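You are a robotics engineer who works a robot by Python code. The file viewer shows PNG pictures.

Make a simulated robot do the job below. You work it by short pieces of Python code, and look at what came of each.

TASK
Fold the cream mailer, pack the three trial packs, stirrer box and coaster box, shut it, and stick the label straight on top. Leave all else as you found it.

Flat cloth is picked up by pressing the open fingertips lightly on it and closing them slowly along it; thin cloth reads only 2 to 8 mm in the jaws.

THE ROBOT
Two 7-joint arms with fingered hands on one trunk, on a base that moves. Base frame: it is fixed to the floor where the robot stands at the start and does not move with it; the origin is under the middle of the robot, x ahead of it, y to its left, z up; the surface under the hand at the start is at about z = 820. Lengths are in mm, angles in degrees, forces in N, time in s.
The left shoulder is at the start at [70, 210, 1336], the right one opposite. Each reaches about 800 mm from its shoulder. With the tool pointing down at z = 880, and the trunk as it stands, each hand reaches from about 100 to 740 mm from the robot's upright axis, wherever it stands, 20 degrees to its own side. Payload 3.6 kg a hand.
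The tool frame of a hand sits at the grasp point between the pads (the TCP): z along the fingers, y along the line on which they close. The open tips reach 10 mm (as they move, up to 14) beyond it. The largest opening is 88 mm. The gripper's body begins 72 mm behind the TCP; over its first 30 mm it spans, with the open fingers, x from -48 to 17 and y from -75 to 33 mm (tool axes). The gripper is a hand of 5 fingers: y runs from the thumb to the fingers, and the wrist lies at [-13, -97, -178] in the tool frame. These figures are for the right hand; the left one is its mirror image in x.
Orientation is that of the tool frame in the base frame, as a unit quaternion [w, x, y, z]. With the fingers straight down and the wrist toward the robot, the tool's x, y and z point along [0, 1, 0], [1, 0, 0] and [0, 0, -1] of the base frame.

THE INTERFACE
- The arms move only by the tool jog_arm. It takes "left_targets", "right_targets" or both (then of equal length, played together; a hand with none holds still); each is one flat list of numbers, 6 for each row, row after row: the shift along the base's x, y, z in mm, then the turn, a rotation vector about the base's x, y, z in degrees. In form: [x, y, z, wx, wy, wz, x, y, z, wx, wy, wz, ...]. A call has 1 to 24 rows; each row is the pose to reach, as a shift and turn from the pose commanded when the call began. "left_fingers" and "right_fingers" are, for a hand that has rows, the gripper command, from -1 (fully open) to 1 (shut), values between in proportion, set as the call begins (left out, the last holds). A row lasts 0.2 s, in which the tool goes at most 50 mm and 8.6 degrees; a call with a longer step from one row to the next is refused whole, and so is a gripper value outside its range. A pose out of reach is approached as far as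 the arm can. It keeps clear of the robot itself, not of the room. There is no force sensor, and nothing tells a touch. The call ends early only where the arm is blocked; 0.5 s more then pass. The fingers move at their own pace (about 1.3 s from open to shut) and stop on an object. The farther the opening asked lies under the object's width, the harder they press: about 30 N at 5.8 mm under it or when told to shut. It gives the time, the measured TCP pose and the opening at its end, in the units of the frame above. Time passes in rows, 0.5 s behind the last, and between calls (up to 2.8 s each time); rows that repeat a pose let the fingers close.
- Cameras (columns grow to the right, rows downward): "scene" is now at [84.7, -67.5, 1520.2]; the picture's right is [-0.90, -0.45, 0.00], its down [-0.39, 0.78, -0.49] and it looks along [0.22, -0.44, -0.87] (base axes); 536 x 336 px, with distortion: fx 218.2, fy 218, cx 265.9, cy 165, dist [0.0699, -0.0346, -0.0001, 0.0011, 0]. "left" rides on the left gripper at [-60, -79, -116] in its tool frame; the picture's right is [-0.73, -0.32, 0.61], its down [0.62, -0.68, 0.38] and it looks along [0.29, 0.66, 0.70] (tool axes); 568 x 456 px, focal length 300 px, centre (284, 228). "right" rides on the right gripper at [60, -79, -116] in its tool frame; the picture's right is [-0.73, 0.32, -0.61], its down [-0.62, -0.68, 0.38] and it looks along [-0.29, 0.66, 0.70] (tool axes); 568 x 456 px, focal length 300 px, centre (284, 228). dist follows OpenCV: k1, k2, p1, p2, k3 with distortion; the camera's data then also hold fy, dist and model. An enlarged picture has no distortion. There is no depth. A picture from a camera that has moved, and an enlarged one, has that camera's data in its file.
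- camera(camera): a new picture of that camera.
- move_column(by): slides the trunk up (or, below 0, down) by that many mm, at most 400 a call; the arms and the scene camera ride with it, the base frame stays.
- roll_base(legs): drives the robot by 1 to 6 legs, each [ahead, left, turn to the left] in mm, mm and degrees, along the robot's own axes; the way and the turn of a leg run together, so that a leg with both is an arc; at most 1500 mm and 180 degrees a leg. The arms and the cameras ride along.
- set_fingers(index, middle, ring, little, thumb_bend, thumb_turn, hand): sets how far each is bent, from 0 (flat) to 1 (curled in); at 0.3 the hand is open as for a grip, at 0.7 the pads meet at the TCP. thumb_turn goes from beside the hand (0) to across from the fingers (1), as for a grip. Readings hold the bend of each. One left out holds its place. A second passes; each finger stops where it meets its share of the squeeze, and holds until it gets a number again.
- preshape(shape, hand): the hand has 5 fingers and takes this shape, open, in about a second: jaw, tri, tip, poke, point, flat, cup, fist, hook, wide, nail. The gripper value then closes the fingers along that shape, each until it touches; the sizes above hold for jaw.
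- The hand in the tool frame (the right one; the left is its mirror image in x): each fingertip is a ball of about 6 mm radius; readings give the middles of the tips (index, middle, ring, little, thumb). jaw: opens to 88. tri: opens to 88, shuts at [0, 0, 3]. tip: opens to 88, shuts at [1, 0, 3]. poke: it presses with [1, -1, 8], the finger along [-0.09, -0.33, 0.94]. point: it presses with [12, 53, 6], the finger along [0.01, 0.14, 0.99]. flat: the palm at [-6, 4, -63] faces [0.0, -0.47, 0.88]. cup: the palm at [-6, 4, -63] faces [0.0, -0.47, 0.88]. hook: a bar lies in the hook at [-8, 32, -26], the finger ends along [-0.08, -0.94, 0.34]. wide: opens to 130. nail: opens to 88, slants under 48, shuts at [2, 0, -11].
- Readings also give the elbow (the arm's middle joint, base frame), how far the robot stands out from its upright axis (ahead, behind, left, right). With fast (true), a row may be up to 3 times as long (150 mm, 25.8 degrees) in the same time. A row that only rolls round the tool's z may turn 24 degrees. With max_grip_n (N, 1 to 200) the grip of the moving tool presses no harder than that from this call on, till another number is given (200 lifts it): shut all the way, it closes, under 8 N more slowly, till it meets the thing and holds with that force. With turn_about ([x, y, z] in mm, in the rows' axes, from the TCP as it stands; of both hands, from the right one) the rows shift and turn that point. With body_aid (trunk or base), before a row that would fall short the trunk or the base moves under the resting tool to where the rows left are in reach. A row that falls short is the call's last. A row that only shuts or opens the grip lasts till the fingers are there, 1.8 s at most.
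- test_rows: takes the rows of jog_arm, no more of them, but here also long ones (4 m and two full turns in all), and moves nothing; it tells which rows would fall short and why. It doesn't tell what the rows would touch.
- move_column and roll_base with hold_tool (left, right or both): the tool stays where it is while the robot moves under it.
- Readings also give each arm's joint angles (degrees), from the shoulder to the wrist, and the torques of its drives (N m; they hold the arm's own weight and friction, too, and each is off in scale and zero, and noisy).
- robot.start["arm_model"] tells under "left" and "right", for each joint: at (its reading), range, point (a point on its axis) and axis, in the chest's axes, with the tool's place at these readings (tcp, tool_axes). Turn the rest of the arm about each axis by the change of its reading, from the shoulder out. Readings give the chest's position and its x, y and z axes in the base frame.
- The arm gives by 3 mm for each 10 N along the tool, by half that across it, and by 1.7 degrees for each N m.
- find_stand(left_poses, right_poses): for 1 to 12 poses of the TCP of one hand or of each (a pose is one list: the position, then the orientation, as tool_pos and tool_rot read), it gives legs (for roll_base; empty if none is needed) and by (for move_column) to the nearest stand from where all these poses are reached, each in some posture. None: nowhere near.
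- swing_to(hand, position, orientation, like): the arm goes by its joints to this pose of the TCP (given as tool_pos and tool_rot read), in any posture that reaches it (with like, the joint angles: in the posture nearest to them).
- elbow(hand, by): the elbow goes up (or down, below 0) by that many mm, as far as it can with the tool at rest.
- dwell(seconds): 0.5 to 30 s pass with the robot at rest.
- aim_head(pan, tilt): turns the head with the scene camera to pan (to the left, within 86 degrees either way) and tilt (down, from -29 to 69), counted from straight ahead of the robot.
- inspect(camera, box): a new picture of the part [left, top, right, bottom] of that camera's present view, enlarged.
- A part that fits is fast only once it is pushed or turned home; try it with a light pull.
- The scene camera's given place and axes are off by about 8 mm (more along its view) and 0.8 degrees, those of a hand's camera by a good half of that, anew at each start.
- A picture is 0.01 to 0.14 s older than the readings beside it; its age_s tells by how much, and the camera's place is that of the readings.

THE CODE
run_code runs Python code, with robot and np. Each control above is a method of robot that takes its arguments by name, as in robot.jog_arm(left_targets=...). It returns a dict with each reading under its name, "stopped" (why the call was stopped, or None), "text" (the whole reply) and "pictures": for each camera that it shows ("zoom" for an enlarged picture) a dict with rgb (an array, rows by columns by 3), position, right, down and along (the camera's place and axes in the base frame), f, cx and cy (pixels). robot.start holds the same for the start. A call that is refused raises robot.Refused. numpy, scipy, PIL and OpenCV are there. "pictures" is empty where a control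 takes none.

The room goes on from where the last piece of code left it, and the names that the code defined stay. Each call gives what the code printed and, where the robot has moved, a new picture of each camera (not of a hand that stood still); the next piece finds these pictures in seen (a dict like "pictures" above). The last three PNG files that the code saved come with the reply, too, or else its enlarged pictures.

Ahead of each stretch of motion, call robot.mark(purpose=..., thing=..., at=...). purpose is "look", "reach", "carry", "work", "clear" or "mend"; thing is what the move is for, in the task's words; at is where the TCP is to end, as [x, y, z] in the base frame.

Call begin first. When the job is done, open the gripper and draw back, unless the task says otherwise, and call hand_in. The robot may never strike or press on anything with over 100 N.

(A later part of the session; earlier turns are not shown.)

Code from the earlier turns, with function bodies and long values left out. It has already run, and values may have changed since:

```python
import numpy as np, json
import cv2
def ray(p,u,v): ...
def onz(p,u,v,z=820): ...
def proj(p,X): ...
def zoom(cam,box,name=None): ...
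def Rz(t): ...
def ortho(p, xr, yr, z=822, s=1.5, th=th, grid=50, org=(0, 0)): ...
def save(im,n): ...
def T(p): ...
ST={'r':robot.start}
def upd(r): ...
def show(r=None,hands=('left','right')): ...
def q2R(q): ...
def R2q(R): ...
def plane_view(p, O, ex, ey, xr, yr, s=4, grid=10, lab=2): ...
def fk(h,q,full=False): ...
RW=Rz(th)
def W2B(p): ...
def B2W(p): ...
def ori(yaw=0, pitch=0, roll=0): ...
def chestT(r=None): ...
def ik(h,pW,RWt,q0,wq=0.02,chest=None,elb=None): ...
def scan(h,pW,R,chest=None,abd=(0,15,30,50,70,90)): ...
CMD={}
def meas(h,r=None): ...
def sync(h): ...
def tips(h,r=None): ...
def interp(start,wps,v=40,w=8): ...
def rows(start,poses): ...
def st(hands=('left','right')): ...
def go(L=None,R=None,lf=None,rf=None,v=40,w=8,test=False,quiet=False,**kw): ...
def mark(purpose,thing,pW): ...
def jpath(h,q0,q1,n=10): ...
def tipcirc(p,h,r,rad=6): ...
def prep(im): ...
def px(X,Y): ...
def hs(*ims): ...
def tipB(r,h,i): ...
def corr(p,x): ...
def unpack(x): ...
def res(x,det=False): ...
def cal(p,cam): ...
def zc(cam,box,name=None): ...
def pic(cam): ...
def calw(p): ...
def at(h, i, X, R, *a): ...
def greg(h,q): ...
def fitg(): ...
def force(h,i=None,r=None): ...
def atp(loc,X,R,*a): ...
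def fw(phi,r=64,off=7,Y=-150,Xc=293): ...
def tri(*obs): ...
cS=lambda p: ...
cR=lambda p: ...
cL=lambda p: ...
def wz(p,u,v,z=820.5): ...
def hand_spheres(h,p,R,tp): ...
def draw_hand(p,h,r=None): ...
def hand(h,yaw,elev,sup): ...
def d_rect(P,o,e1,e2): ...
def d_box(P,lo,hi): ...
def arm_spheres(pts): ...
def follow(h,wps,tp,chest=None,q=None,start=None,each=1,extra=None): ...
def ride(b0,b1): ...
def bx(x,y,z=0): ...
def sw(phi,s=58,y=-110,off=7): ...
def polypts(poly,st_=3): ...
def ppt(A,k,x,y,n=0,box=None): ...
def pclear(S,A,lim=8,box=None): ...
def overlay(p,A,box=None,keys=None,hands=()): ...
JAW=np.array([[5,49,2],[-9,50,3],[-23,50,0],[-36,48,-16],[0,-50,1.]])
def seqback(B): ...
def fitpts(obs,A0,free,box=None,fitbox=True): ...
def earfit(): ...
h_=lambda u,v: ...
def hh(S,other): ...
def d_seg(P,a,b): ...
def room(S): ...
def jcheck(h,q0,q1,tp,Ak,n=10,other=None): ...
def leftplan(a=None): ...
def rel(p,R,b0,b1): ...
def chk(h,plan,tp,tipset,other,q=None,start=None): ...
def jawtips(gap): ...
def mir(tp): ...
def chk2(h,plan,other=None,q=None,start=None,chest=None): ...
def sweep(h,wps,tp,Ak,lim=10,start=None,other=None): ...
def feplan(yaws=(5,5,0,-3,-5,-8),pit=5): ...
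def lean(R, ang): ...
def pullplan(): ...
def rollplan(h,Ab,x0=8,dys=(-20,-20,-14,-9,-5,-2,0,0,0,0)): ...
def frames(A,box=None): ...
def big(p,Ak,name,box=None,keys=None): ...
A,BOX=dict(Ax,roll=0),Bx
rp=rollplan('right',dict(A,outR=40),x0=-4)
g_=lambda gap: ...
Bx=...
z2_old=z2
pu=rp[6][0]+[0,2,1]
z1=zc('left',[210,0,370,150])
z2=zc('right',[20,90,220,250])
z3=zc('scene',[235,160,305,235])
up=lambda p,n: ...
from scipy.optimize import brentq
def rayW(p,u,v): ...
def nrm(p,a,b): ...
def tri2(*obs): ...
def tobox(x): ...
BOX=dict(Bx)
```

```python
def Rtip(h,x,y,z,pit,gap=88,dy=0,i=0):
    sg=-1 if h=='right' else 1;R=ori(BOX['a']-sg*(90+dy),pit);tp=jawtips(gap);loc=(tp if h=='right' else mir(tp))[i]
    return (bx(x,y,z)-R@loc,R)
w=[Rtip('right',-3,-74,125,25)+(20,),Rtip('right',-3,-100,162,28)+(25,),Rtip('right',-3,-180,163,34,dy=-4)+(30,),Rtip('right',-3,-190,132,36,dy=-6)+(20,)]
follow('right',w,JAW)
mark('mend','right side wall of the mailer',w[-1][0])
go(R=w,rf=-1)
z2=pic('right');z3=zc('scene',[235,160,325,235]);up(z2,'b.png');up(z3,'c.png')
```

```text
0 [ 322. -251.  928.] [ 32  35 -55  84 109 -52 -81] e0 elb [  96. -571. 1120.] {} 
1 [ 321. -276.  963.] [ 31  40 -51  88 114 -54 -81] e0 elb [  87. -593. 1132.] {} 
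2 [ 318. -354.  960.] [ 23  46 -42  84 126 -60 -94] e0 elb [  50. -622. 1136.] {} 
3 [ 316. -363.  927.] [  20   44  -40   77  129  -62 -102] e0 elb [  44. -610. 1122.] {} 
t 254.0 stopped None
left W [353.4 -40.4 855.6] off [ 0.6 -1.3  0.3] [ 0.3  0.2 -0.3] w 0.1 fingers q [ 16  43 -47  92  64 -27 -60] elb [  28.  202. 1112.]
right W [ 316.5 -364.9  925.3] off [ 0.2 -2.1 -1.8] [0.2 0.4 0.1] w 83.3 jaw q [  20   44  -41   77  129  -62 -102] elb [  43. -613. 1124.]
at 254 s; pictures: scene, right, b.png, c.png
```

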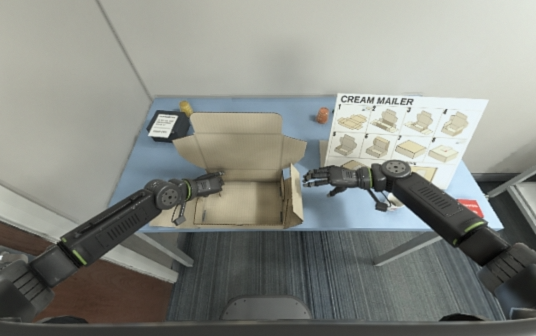

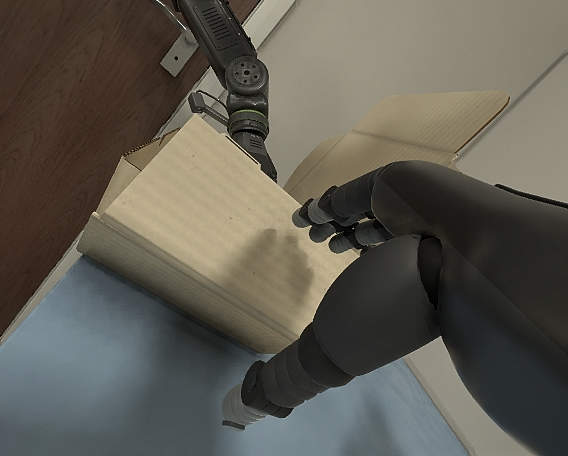

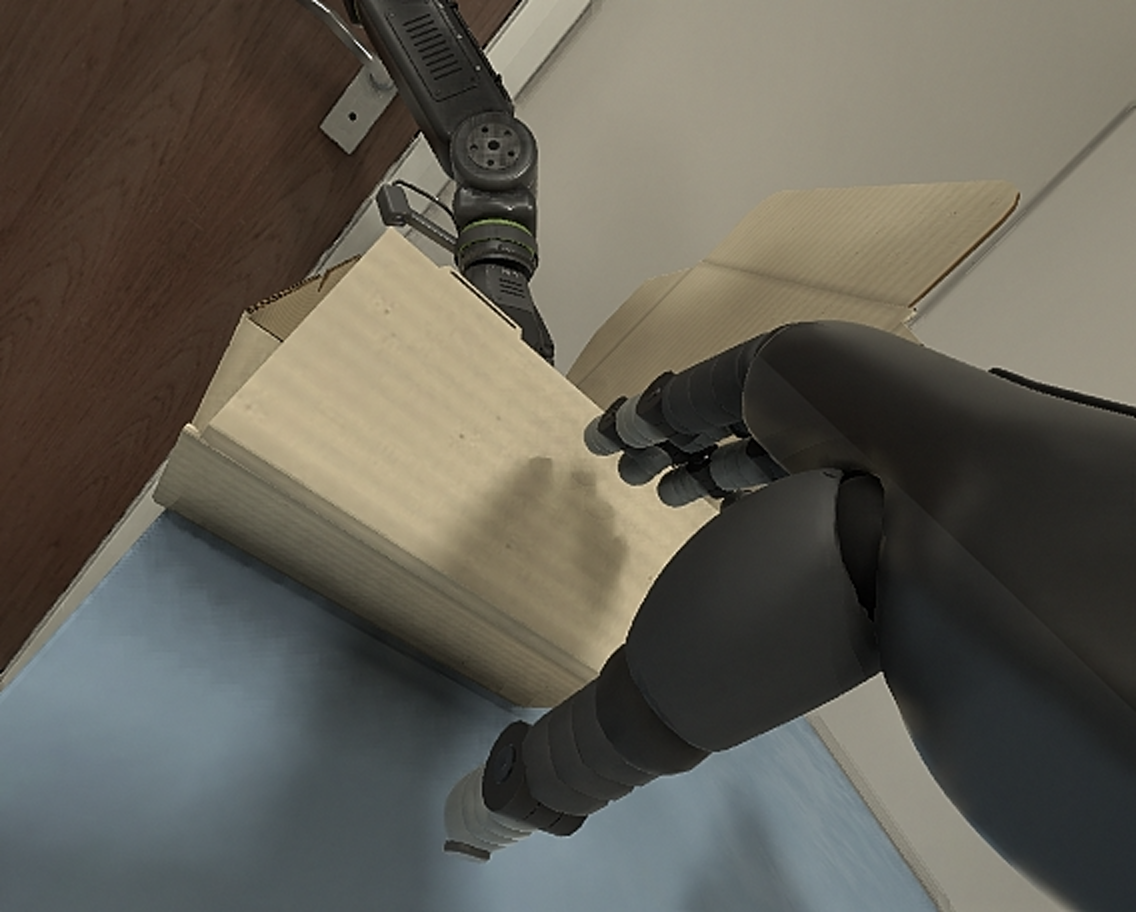

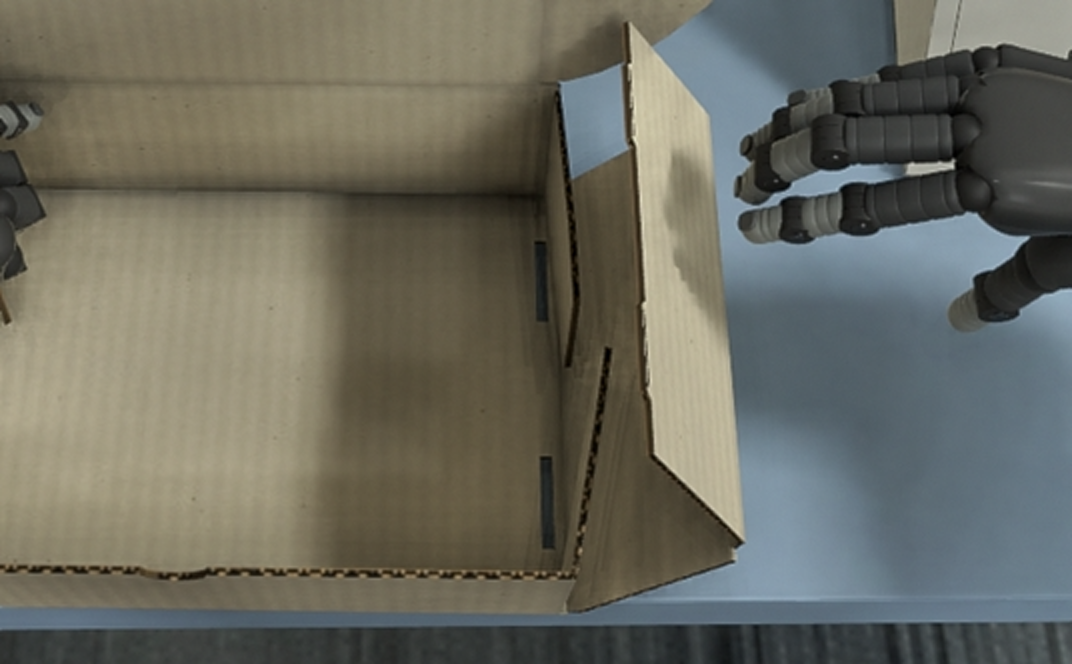

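```python
for n,a,b in(('inner tip corner',(390,228),(652,455)),('inner root corner',(205,430),(743,542)),('outer top corner',(187,427),(733,560)),('front top corner',(248,313),(576,576)),('outer bottom',(157,500),(570,611))):
    x,e=tri2((z2,h_(*a)),(z3,h_(*b)));print(n,tobox(x).round(1),round(e,1))
print([tobox(t).round(1) for t in tips('right')])
```

```text
inner tip corner [ -84.7 -150.3  131.4] 0.7
inner root corner [ -87.6 -187.7   62.2] 1.0
outer top corner [ -92.  -184.5   58.2] 0.6
front top corner [-103.6 -130.    76.1] 0.6
outer bottom [ -90.2 -133.7   -0.9] 0.4
[array([  -3.3, -192.5,  130.1]), array([  10.8, -192.6,  130.4]), array([  24.2, -194.8,  132.2]), array([  35.5, -209.3,  141.4]), array([  -6.4, -273.3,   71.8])]
at 254 s; pictures: none, as the robot has not moved
```

```python
def side2d(o,t,rho,off=7.5):
    u=lambda a:np.array([-np.cos(np.radians(a)),np.sin(np.radians(a))])   # right side, (y,z)
    h=np.array([-132,0.])+78*u(o)+6*u(o+t/2);return h+rho*u(o+t)+off*u(o+t-90)
def stage(h,o,t,rho,pit,gap,off=7.5,dy=0,x=-3):
    y,z=side2d(o,t,rho,off);return Rtip(h,x,y if h=='right' else -y,z,pit,gap,dy)
S_=[(48.5,70,54,36,68,11,-5),(65,76,53,34,68,7.5,-3),(80,84,52,30,68,7.5,0),(88,95,52,24,68,7.5,0),(89,106,52,17,56,7.5,0),(89,116,52,13,56,7.5,0)]
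ws=[stage('right',*s_) for s_ in S_]
for s_,(p,R) in zip(S_,ws): print(s_[:2],[tobox(p+R@t)[1:].round(1) for t in jawtips(s_[4])[[0,4]]])
mark('work','right side wall of the mailer',ws[-1][0])
go(R=[ws[0]+(12,)]+[x+(14,) for x in ws[1:4]],rf=g_(66),quiet=True);print(force('right',1),[tobox(t).round(1) for t in tips('right')])
go(R=[x+(7,) for x in ws[4:]],rf=g_(55));print(force('right',1),[tobox(t).round(1) for t in tips('right')])
z1=zc('left',[210,0,370,150]);z2=pic('right');z3=zc('scene',[190,160,305,235]);up(z1,'a.png');up(z2,'b.png');up(z3,'c.png')
```

```text
(48.5, 70) [array([-168.3,  117.1]), array([-233.7,   70.9])]
(65, 76) [array([-127.1,  115.7]), array([-194.1,   71.9])]
(80, 84) [array([-94.4, 103.4]), array([-164.2,   64.4])]
(88, 95) [array([-78.1,  86.9]), array([-151.5,   55.3])]
(89, 106) [array([-76.5,  75.5]), array([-142.2,   56.4])]
(89, 116) [array([-78. ,  66.1]), array([-145. ,   51.7])]
(array([ 0.6, -0.3, -0.1]), array([-1.4,  0.7, -0.9, -2.1,  2.1,  0.5, -0.4])) [array([ -2. , -77.2,  84.3]), array([ 12.3, -76.6,  83.8]), array([ 25.5, -79.1,  87.1]), array([ 39. , -83.5,  98.2]), array([   3.1, -149.9,   52.7])]
t 258.3 stopped None
left W [353.1 -40.1 855.8] off [ 0.3 -1.   0.5] [ 0.3  0.2 -0.3] w 0.1 fingers q [ 16  43 -47  92  65 -27 -60] elb [  31.  199. 1113.]
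right W [ 321.4 -241.9  890.8] off [-0.2  1.2  7.7] [ 1.6 -0.  -0.2] w 53.4 jaw q [ 37  33 -66  82  98 -47 -71] elb [ 120. -556. 1128.]
(array([  1.6,   0.1, -15.6]), array([-1.1,  1.6, -0.9, -1.3,  1.8,  0.8,  0.8])) [array([ -2.4, -76. ,  75. ]), array([ 10.2, -73.4,  75.2]), array([ 25.2, -79.7,  76.4]), array([ 36.7, -83.9,  85.6]), array([   1.6, -139.7,   57.4])]
at 258 s; pictures: scene, right, a.png, b.png, c.png
```

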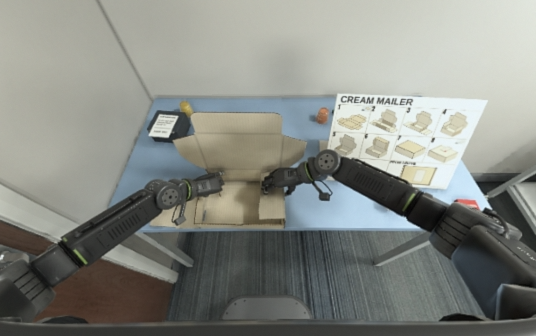

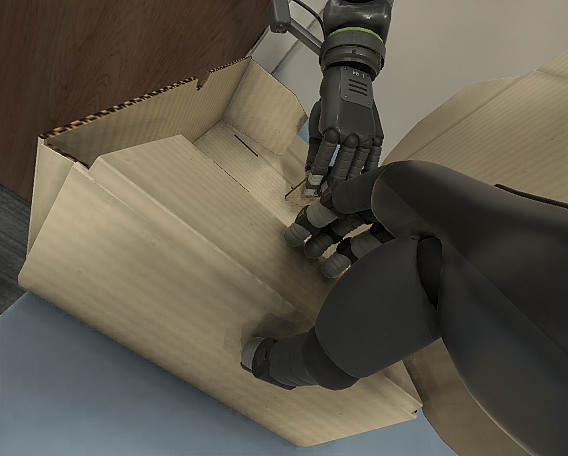

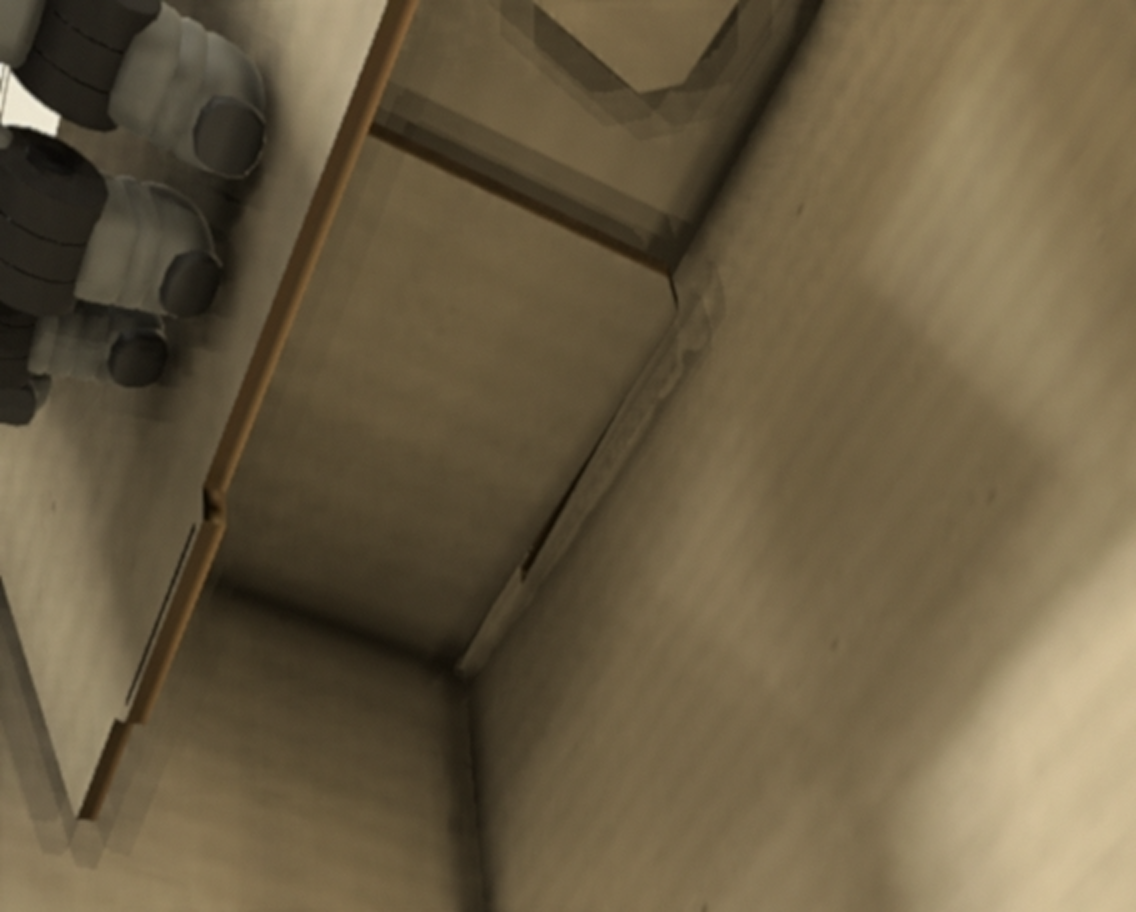

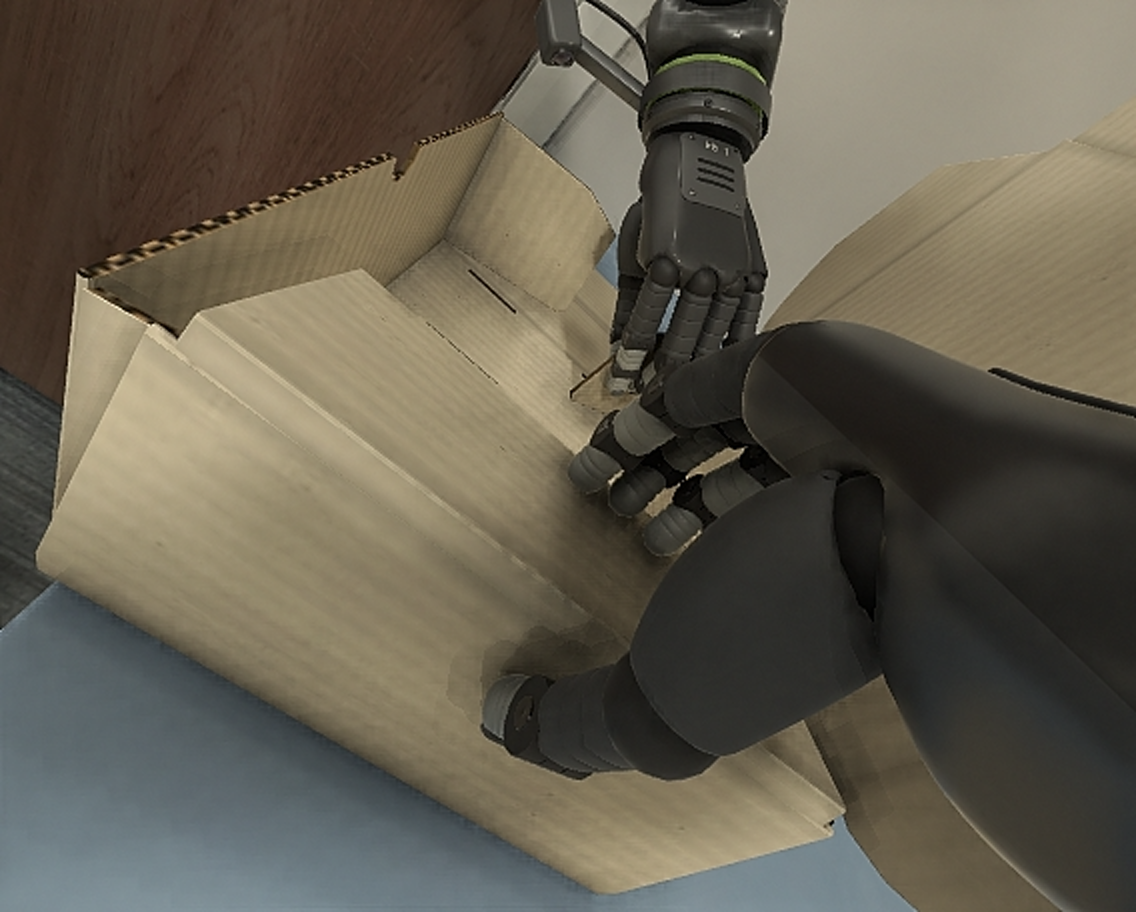

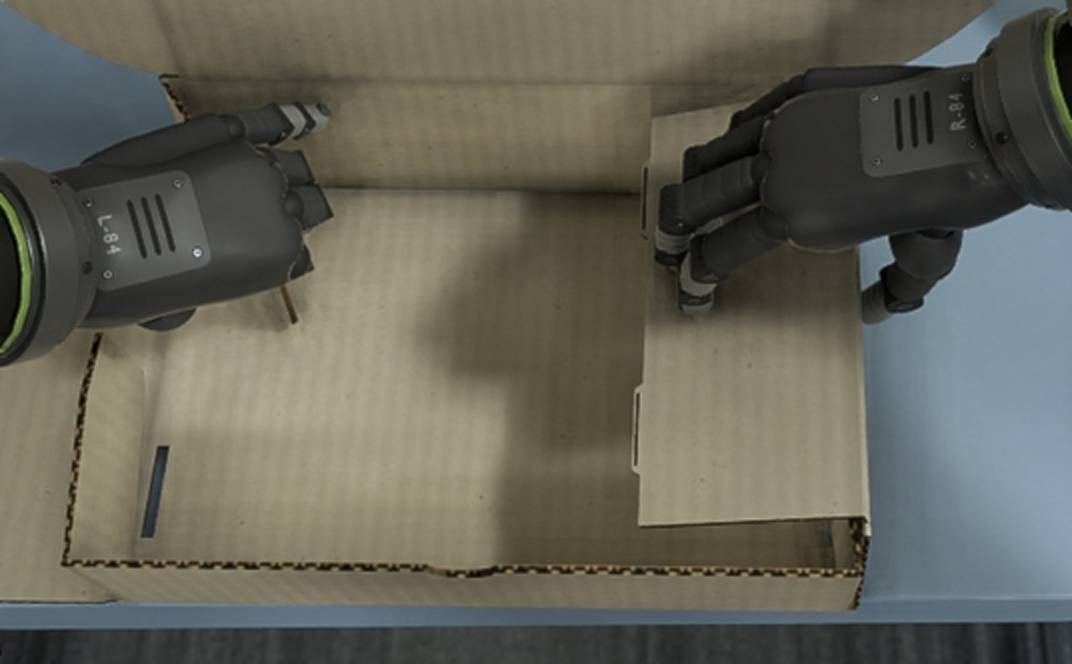

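```python
pu=CMD['right'][0]+[0,-2.5,9]
mark('mend','right side wall of the mailer',pu)
go(R=[(pu,CMD['right'][1],6)]);print(force('right',1),[tobox(t).round(1) for t in tips('right')])
z1=zc('left',[210,0,370,150]);z2=pic('right');z3=zc('scene',[190,160,305,235]);up(z1,'a.png');up(z2,'b.png');up(z3,'c.png')
```

```text
t 259.3 stopped None
left W [353.2 -40.1 855.6] off [ 0.4 -0.9  0.3] [ 0.3  0.2 -0.3] w 0.1 fingers q [ 16  43 -47  92  64 -27 -60] elb [  26.  199. 1114.]
right W [ 322.  -242.6  893.9] off [0.3 3.  1.8] [ 0.5  0.1 -0.4] w 54.8 jaw q [ 38  33 -66  83  97 -47 -68] elb [ 120. -564. 1128.]
(array([ 0.1, -3.4, -1.9]), array([-2.5,  0.3,  0.5, -3.3,  2.7,  0.4, -0.7])) [array([ -1.7, -77.4,  76.9]), array([ 10.9, -74.1,  77.6]), array([ 25.8, -81.4,  79.2]), array([ 37.4, -86. ,  88.1]), array([   2.1, -141.8,   61.4])]
at 259 s; pictures: scene, a.png, b.png, c.png
```

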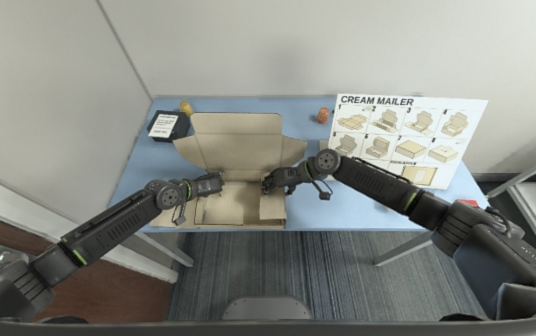

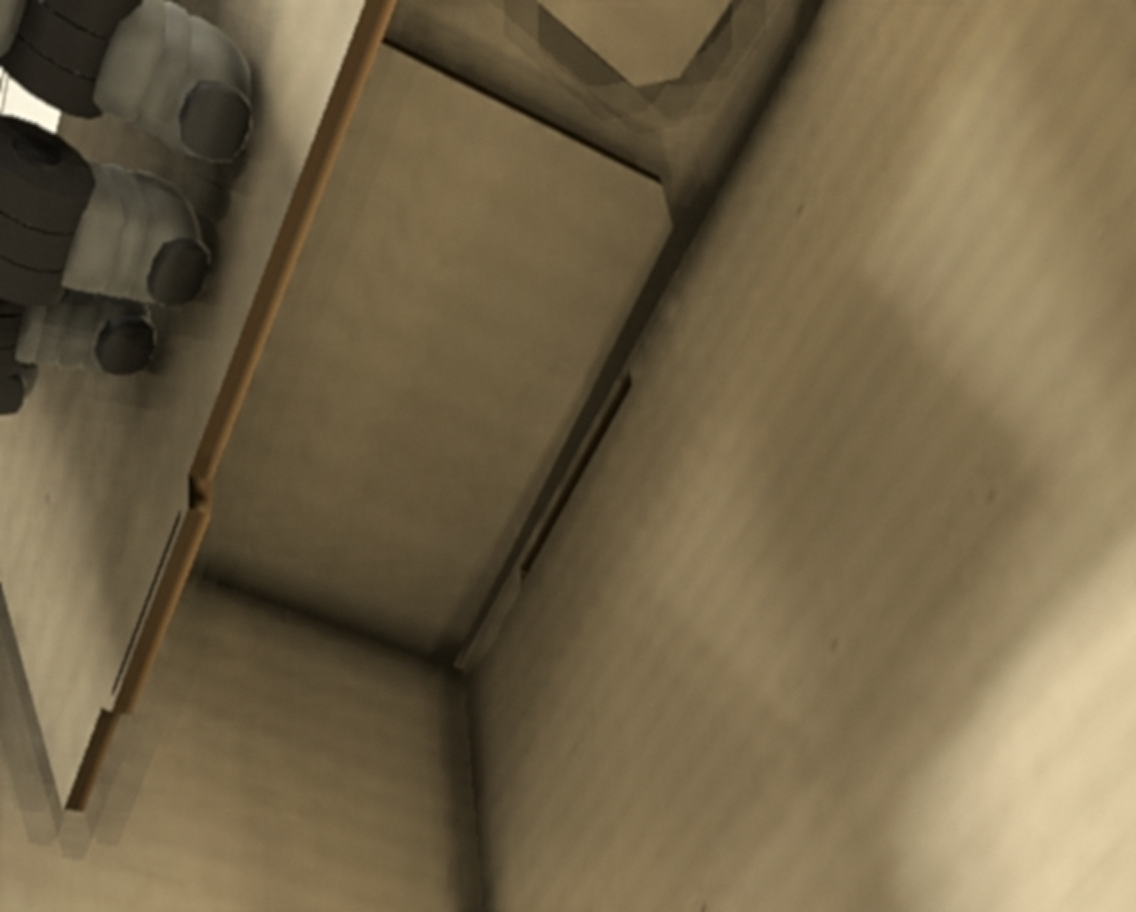

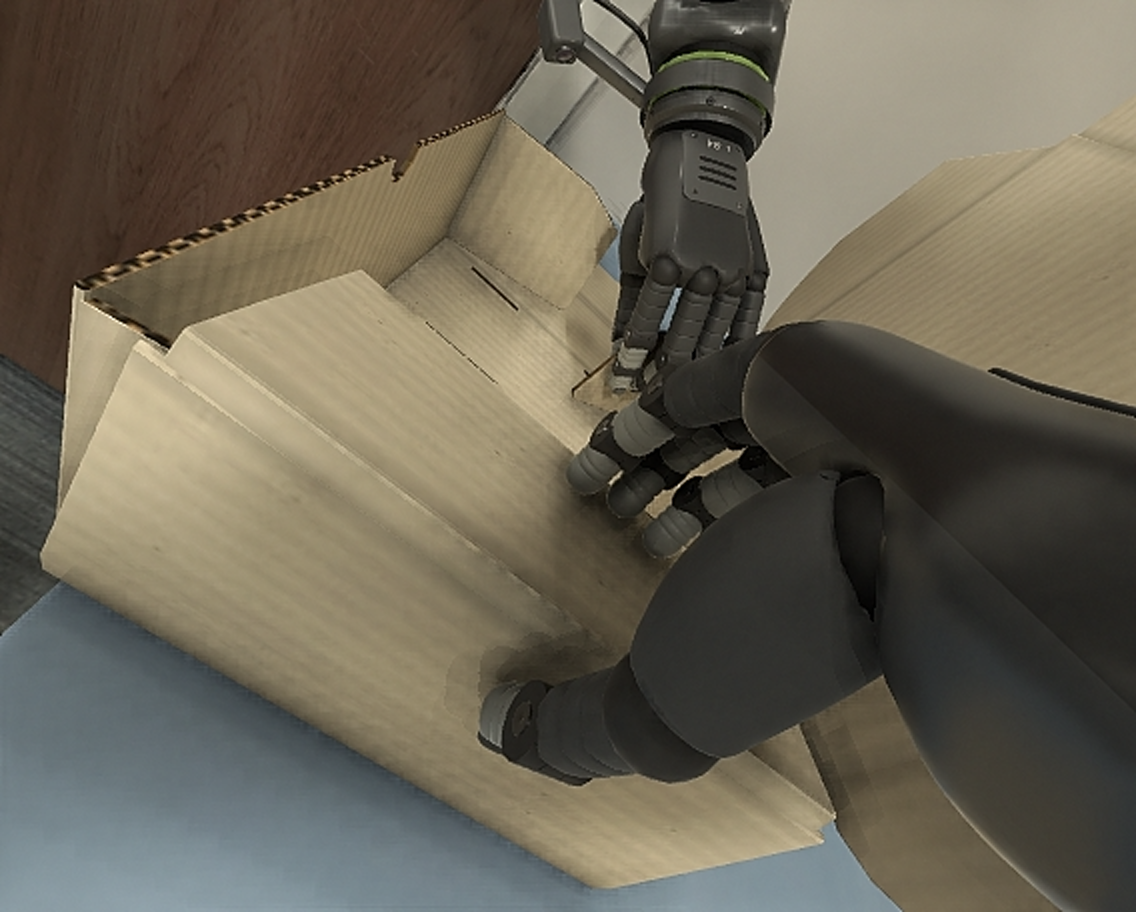

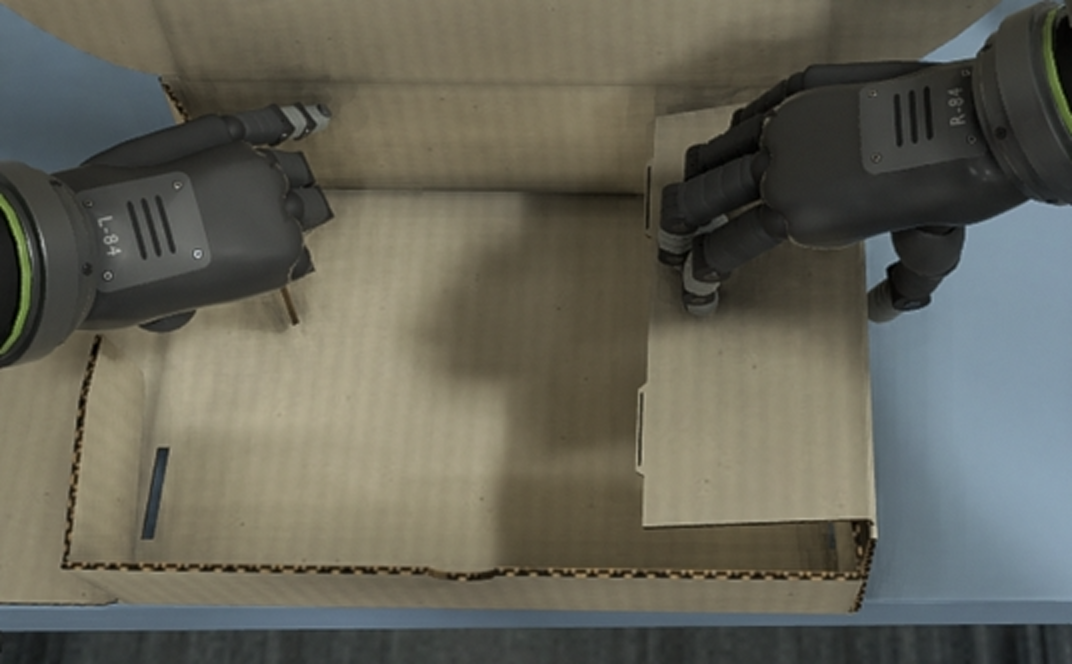

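```python
SR=hand_spheres('right',*meas('right'),ST['r']['right_fingertips'])
pL,RL=CMD['left']
Ak=dict(A,back=80,front=80,outR=88,spR=52,inR=52,beL=100,feL=85,beR=88,feR=92)
w1=[(pL+[4,0,7],RL,5)]
w2=[(pL+[4,3,9],RL,3),(pL+[2,10,45],lean(ori(-68,0),15),18),(np.array([335,-22,935.]),ori(-45,0)),(np.array([280,-14,940.]),ori(6,0))]
follow('left',w1+w2,mir(jawtips(44)),extra=lambda k,S:(pclear(S,Ak,lim=12),hh(S,SR)))
mark('clear','left back ear of the mailer',w2[1][0])
go(L=w1,quiet=True)
mark('reach','end walls of the mailer',w2[-1][0])
go(L=w2,lf=g_(44))
r=upd(robot.set_fingers(hand='left',index=0,middle=0,ring=0,little=0,thumb_bend=0,thumb_turn=1));print(r['left_fingertips'],r['left_bend'])
print(force('right',1),[tobox(t).round(1) for t in tips('right')])
pl=pic('left');z2=pic('right');z3=zc('scene',[180,150,305,240]);up(pl,'a.png');up(z2,'b.png');up(z3,'c.png')
```

```text
0 [357. -39. 862.] [ 16  43 -47  93  64 -28 -59] e0 elb [  30.  203. 1110.] {'table': 30} ({'beL': (-5, 'th_t')}, (111, 'ix_p', 'mi_d'))
1 [357. -36. 864.] [ 16  44 -47  93  64 -28 -59] e0 elb [  29.  206. 1112.] {'table': 32} ({'beL': (-2, 'th_t')}, (114, 'ix_p', 'mi_d'))
2 [355. -29. 900.] [ 20  46 -45  97  65 -40 -47] e0 elb [  41.  216. 1126.] {} ({'beL': (6, 'th_t')}, (119, 'ix_p', 'mi_p'))
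3 [335. -22. 935.] [ 17  46 -37 107  52 -55  -9] e0 elb [  32.  218. 1124.] {} ({}, (137, 'ix_p', 'mi_p'))
4 [280. -14. 940.] [ -4  31 -25 126   1 -79  43] e0 elb [ -51.  156. 1062.] {} ({}, (174, 'ix_d', 'ix_p'))
t 264.2 stopped None
left W [280.4 -14.5 942. ] off [ 0.4 -0.5  2. ] [-0.1 -0.1  0.2] w 44.8 jaw q [ -3  34 -27 126   2 -78  47] elb [ -46.  171. 1072.]
right W [ 322.4 -243.4  892.5] off [0.7 2.2 0.4] [ 0.2  0.  -0.3] w 53.3 jaw q [ 38  33 -66  83  96 -47 -68] elb [ 120. -564. 1128.]
[[-8.8, 67.2, -8.3], [9.3, 77.7, -9.1], [26.9, 72.6, -13.2], [44.1, 61.7, -27.8], [-1.6, -65.5, -5.7]] [0.13, 0.1, 0.1, 0.03, 0.0, 0.98]
(array([ 0.2, -1.6, -0.3]), array([-1.6,  0.8, -0. , -1.6,  1.6,  0.5, -0.6])) [array([ -2.5, -79.9,  74.6]), array([ 11.2, -76.9,  75.4]), array([ 24.9, -82.8,  76.3]), array([ 37.7, -86.6,  86.6]), array([   2.6, -143.5,   60.3])]
at 266 s; pictures: scene, left, a.png, b.png, c.png
```

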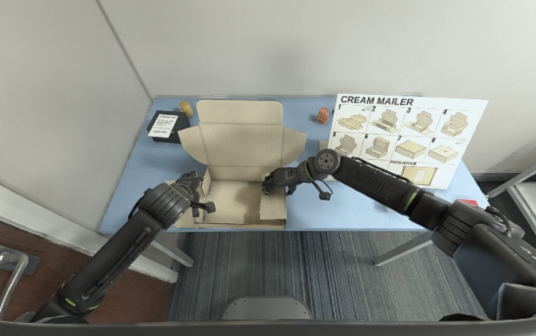

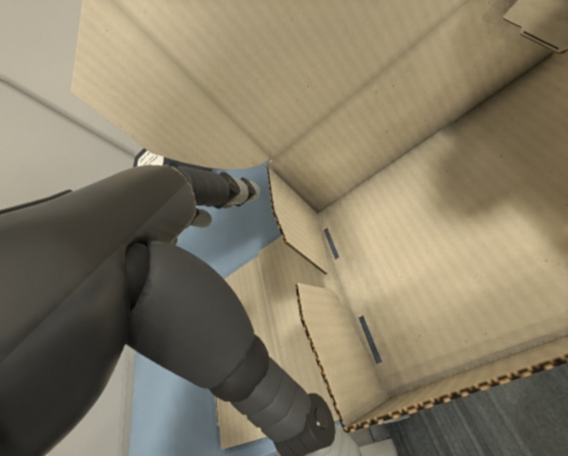

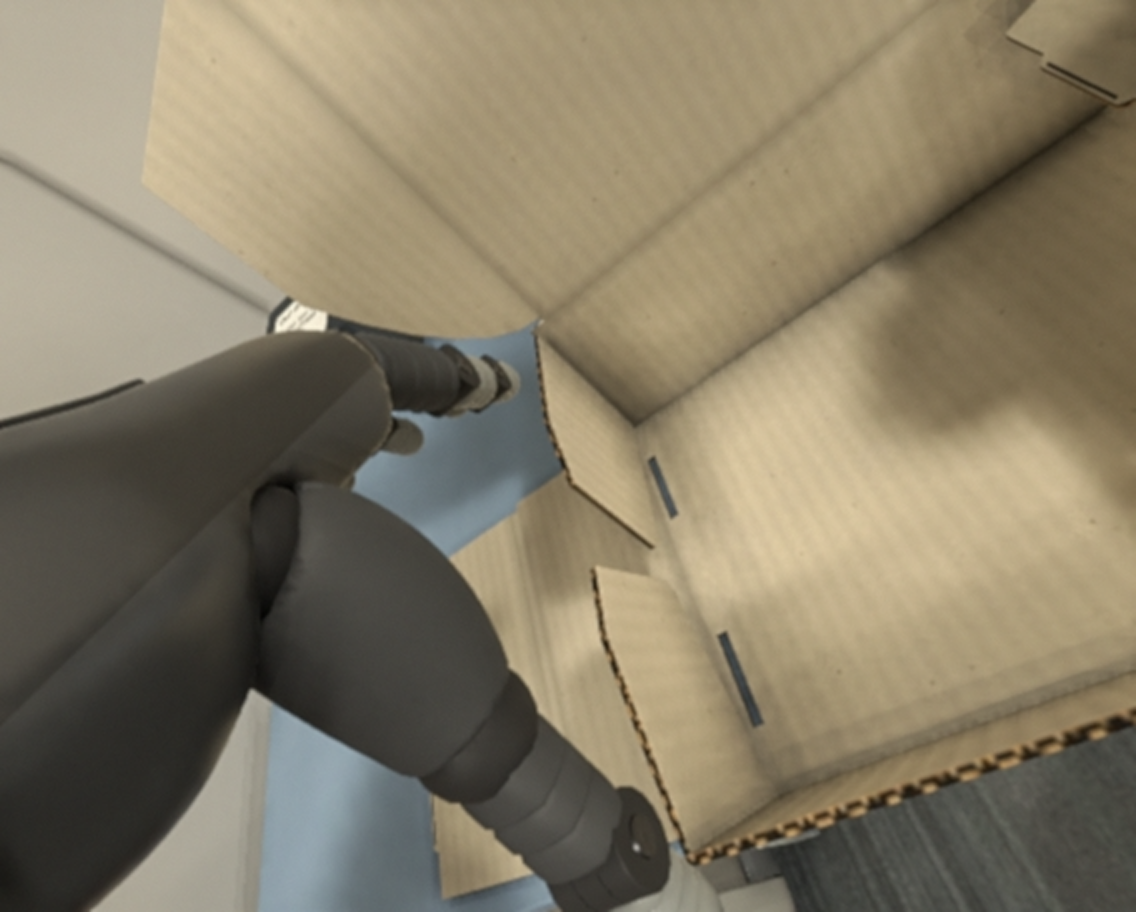

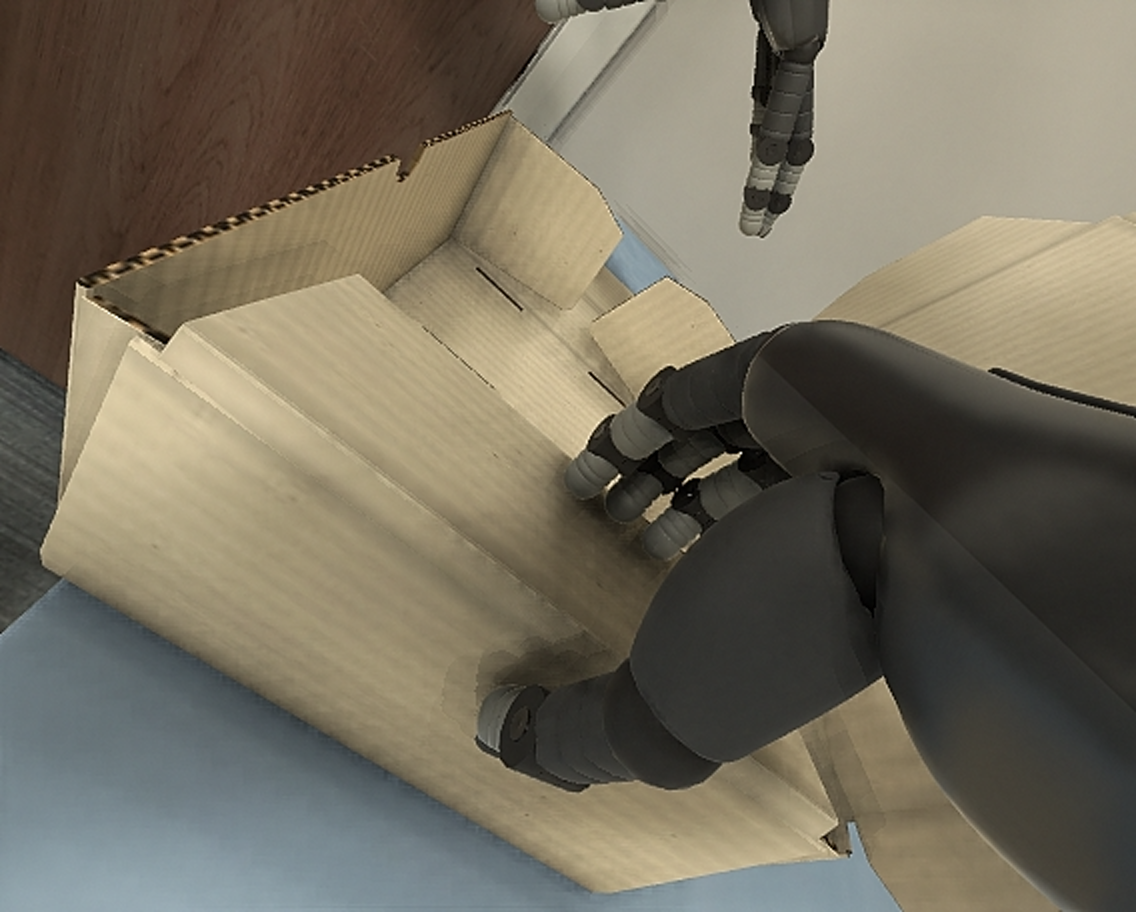

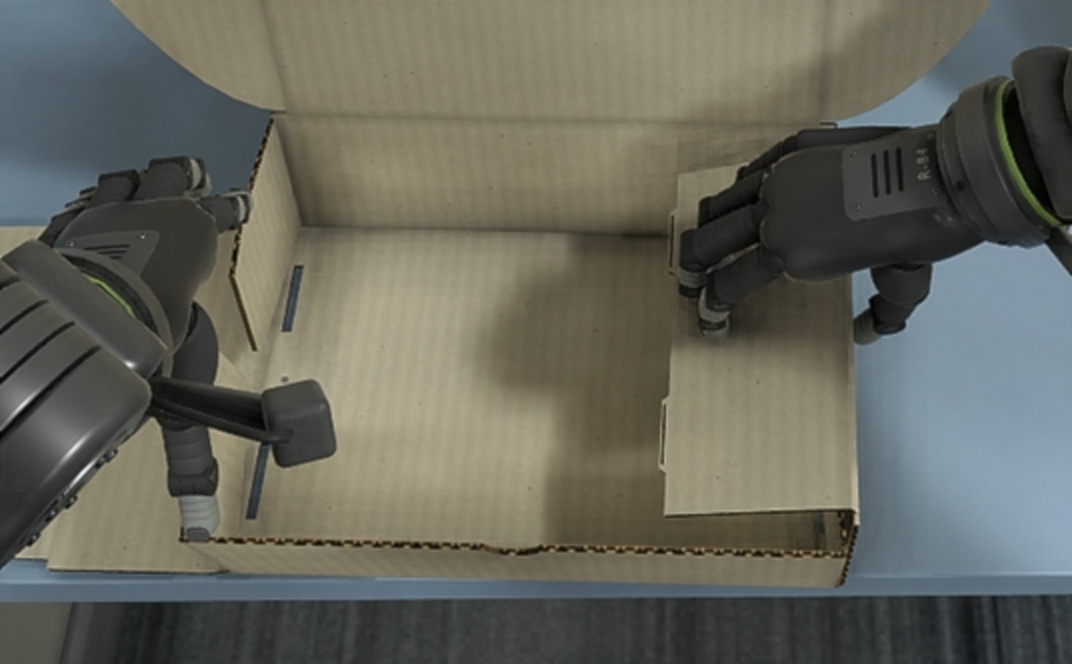

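```python
r=robot.camera(camera='left');print([k for k in r.keys()])
if 'left_fingertips' in r: print(r['left_fingertips'],r['left_bend']);upd(r)
for n,a,b in(('be root top',(537,333),(273,116)),('be tip top',(569,480),(231,275)),('be tip bottom',(652,547),(254,349)),('front top L',(692,858),(182,538)),('floor back L',(637,425),(301,226)),('slot back far',(653,458),(299,266)),('slot front near',(758,724),(251,518))):
    x,e=tri2((pl,h_(*a)),(z3,h_(*b)));print(n,tobox(x).round(1),round(e,1))
for n,a,b in(('be tip top',(569,480),(666,278)),('fe tip top',(595,568),(622,233)),('fe corner',(603,638),(598,186)),('front top L',(692,858),(509,112)),('be corner',(553,445),(703,297))):
    x,e=tri2((pl,h_(*a)),(z2,h_(*b)));print(n,tobox(x).round(1),round(e,1))
```

```text
['stopped', 'text', 'taken', 'pictures']
be root top [105.7 125.8  72.1] 0.1
be tip top [ 18.8 129.3  78.4] 0.1
be tip bottom [ 10.1 131.2  22.8] 0.5
front top L [-97.7 128.5  78.5] 0.5
floor back L [ 89.9 125.4  -2.5] 0.6
slot back far [ 70.  125.5  -7.4] 0.2
slot front near [-63.8 124.    8.6] 0.3
be tip top [ 22.7 132.4  72.1] 1.0
fe tip top [-13.5 133.7  71.1] 0.2
fe corner [-40.1 133.8  79.3] 0.2
front top L [-97.7 130.8  73.4] 0.0
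be corner [ 42.9 133.2  76.9] 3.0
at 266 s; pictures: none, as the robot has not moved
```

```python
obs=[(pl,'beL',(146,211),h_(569,480)),(z2,'beL',(146,211),h_(666,278)),(pl,'feL',(-146,211),h_(595,568)),(z2,'feL',(-146,211),h_(622,233)),(pl,'feL',(-158,187),h_(603,638)),(z2,'feL',(-158,187),h_(598,186)),
(pl,'front',(-164.5,130),h_(692,858)),(z2,'front',(-164.5,130),h_(509,112)),(z3,'front',(-164.5,130),h_(182,538)),(z3,'beL',(146,211),h_(231,275)),(z3,'beL',(161,130),h_(273,116)),(pl,'beL',(161,130),h_(537,333)),
(pl,'base',(46,127),h_(663,487)),(pl,'base',(-46,127),h_(740,679)),(z3,'base',(46,127),h_(293,298)),(z3,'front',(-164.5,-130),h_(846,553)),(z2,'front',(-164.5,-130),h_(82,283)),(z3,'back',(164.5,-130),h_(832,125)),(pl,'wingL',(240,191),h_(142,180))]
A,BOX=fitpts(obs,dict(A,back=80,front=80,beL=88,feL=85,outR=88,spR=52,inR=52,beR=88,feR=94),['back','front','beL','feL','lid'],BOX)
pl=pic('left');z2=pic('right');big(pl,A,'a.png');big(z2,A,'b.png')
```

```text
fit {'back': 81.1, 'front': 78.1, 'beL': 85.2, 'feL': 86.0, 'lid': 2.4} [ 323.  -134.1] -2.1 res [ 1.8  1.9  0.2  1.8  1.2  0.3  1.3  1.6  0.5  1.   1.7  1.8  4.5  5.7
  3.1  2.   1.6  1.7 65. ]
at 266 s; pictures: a.png, b.png
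```

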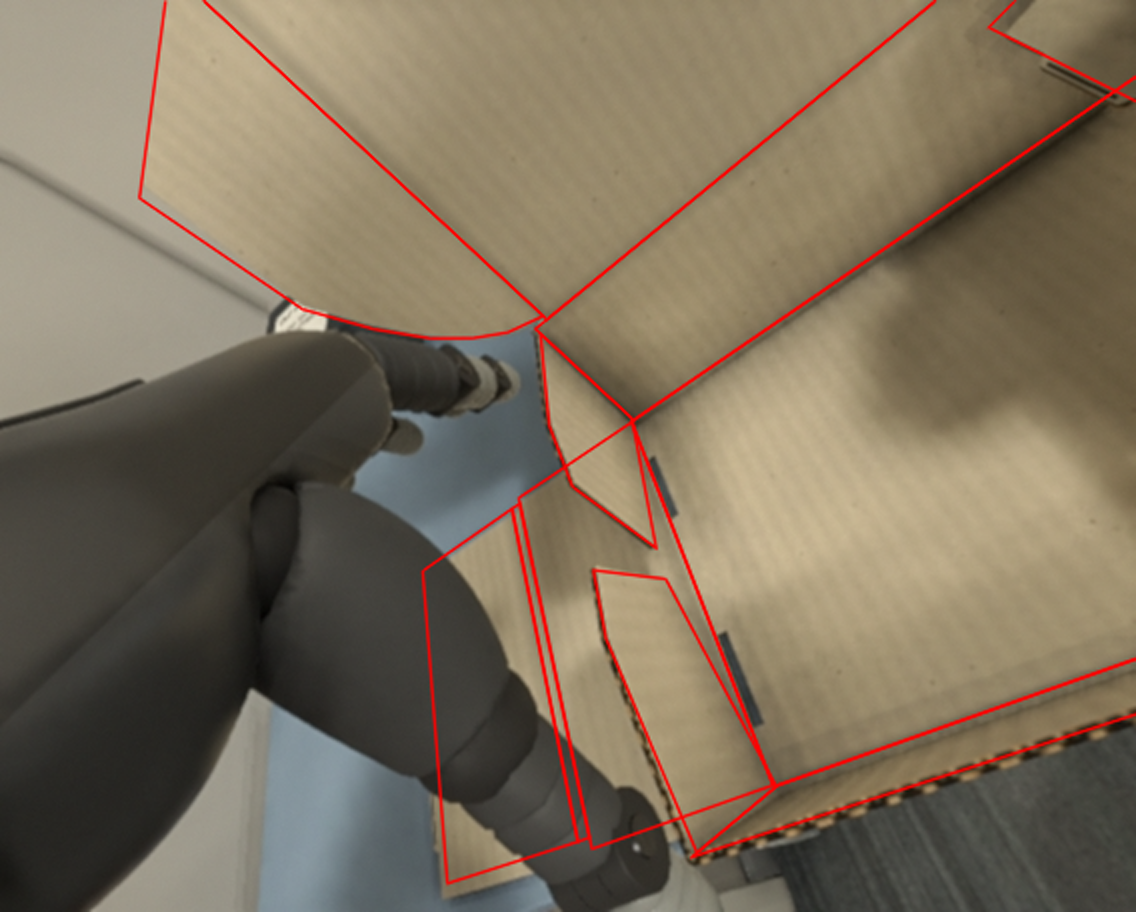

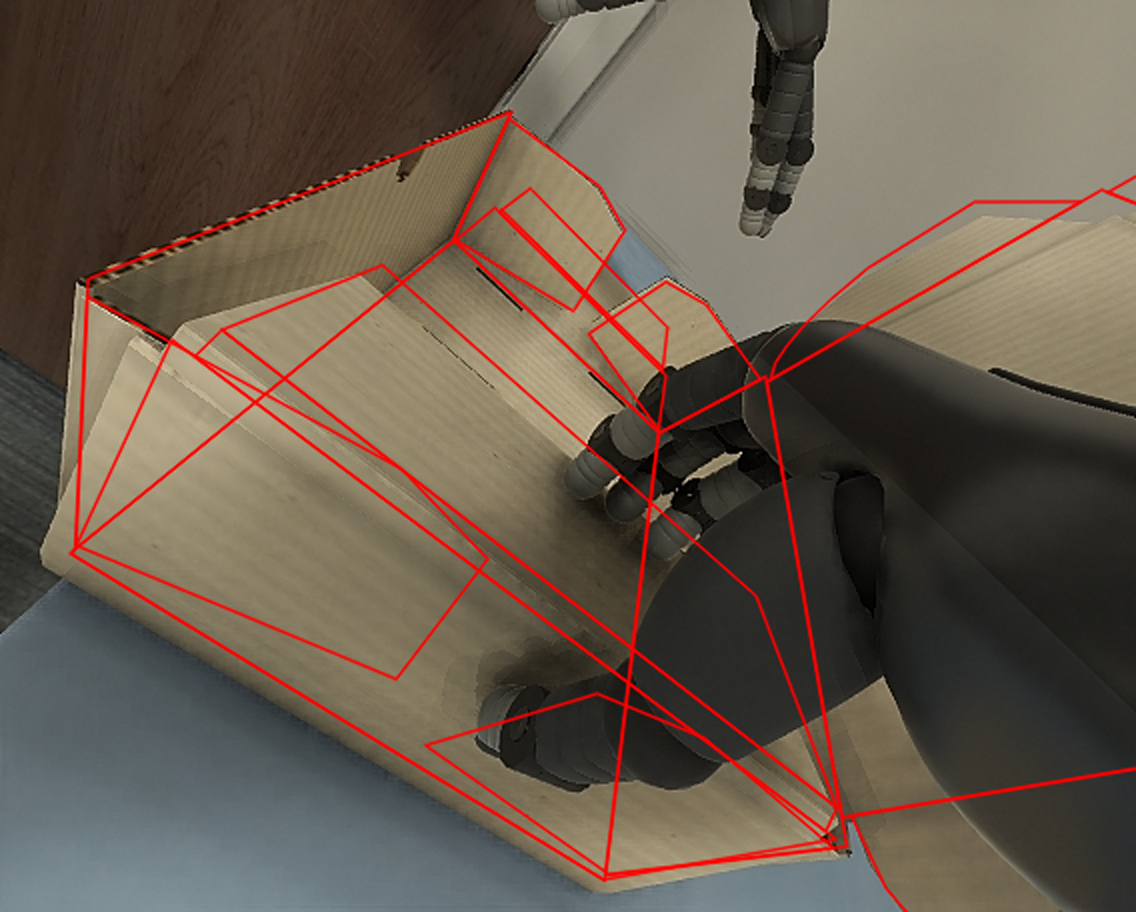

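```python
obs[-1]=(pl,'wingL',(302,191),h_(142,180)) if False else obs[-2]
A,BOX=fitpts(obs[:-1],A,['back','front','beL','feL'],BOX)
r=upd(robot.preshape(shape='wide',hand='left'));print(r['left_fingertips'],r['left_bend'],r['left_width']);st()
WL=np.array(r['left_fingertips'])
```

```text
fit {'back': 78.6, 'front': 80.2, 'beL': 86.6, 'feL': 85.3} [ 320.5 -133.7] -1.7 res [0.9 1.2 1.9 1.2 1.6 1.  0.6 1.3 0.9 0.5 1.4 1.4 1.5 2.3 0.5 0.8 2.5 0.6]
[[-5.7, 70.9, -12.1], [9.1, 71.7, -10.1], [22.7, 71.7, -14.2], [38.7, 66.1, -31.4], [1.4, -71.0, -14.1]] [0.12, 0.14, 0.11, 0.0, 0.0, 1.0] 129.2
t 266.5 stopped None
left W [280.4 -14.6 941.8] off [ 0.4 -0.6  1.8] [0. 0. 0.] w 129.2 wide q [ -3  34 -27 126   2 -78  47] elb [ -46.  171. 1072.]
right W [ 322.3 -243.4  892.5] off [0.7 2.3 0.4] [ 0.2  0.  -0.3] w 53.3 jaw q [ 38  33 -66  83  96 -47 -68] elb [ 120. -564. 1128.]
at 267 s; pictures: scene, left
```

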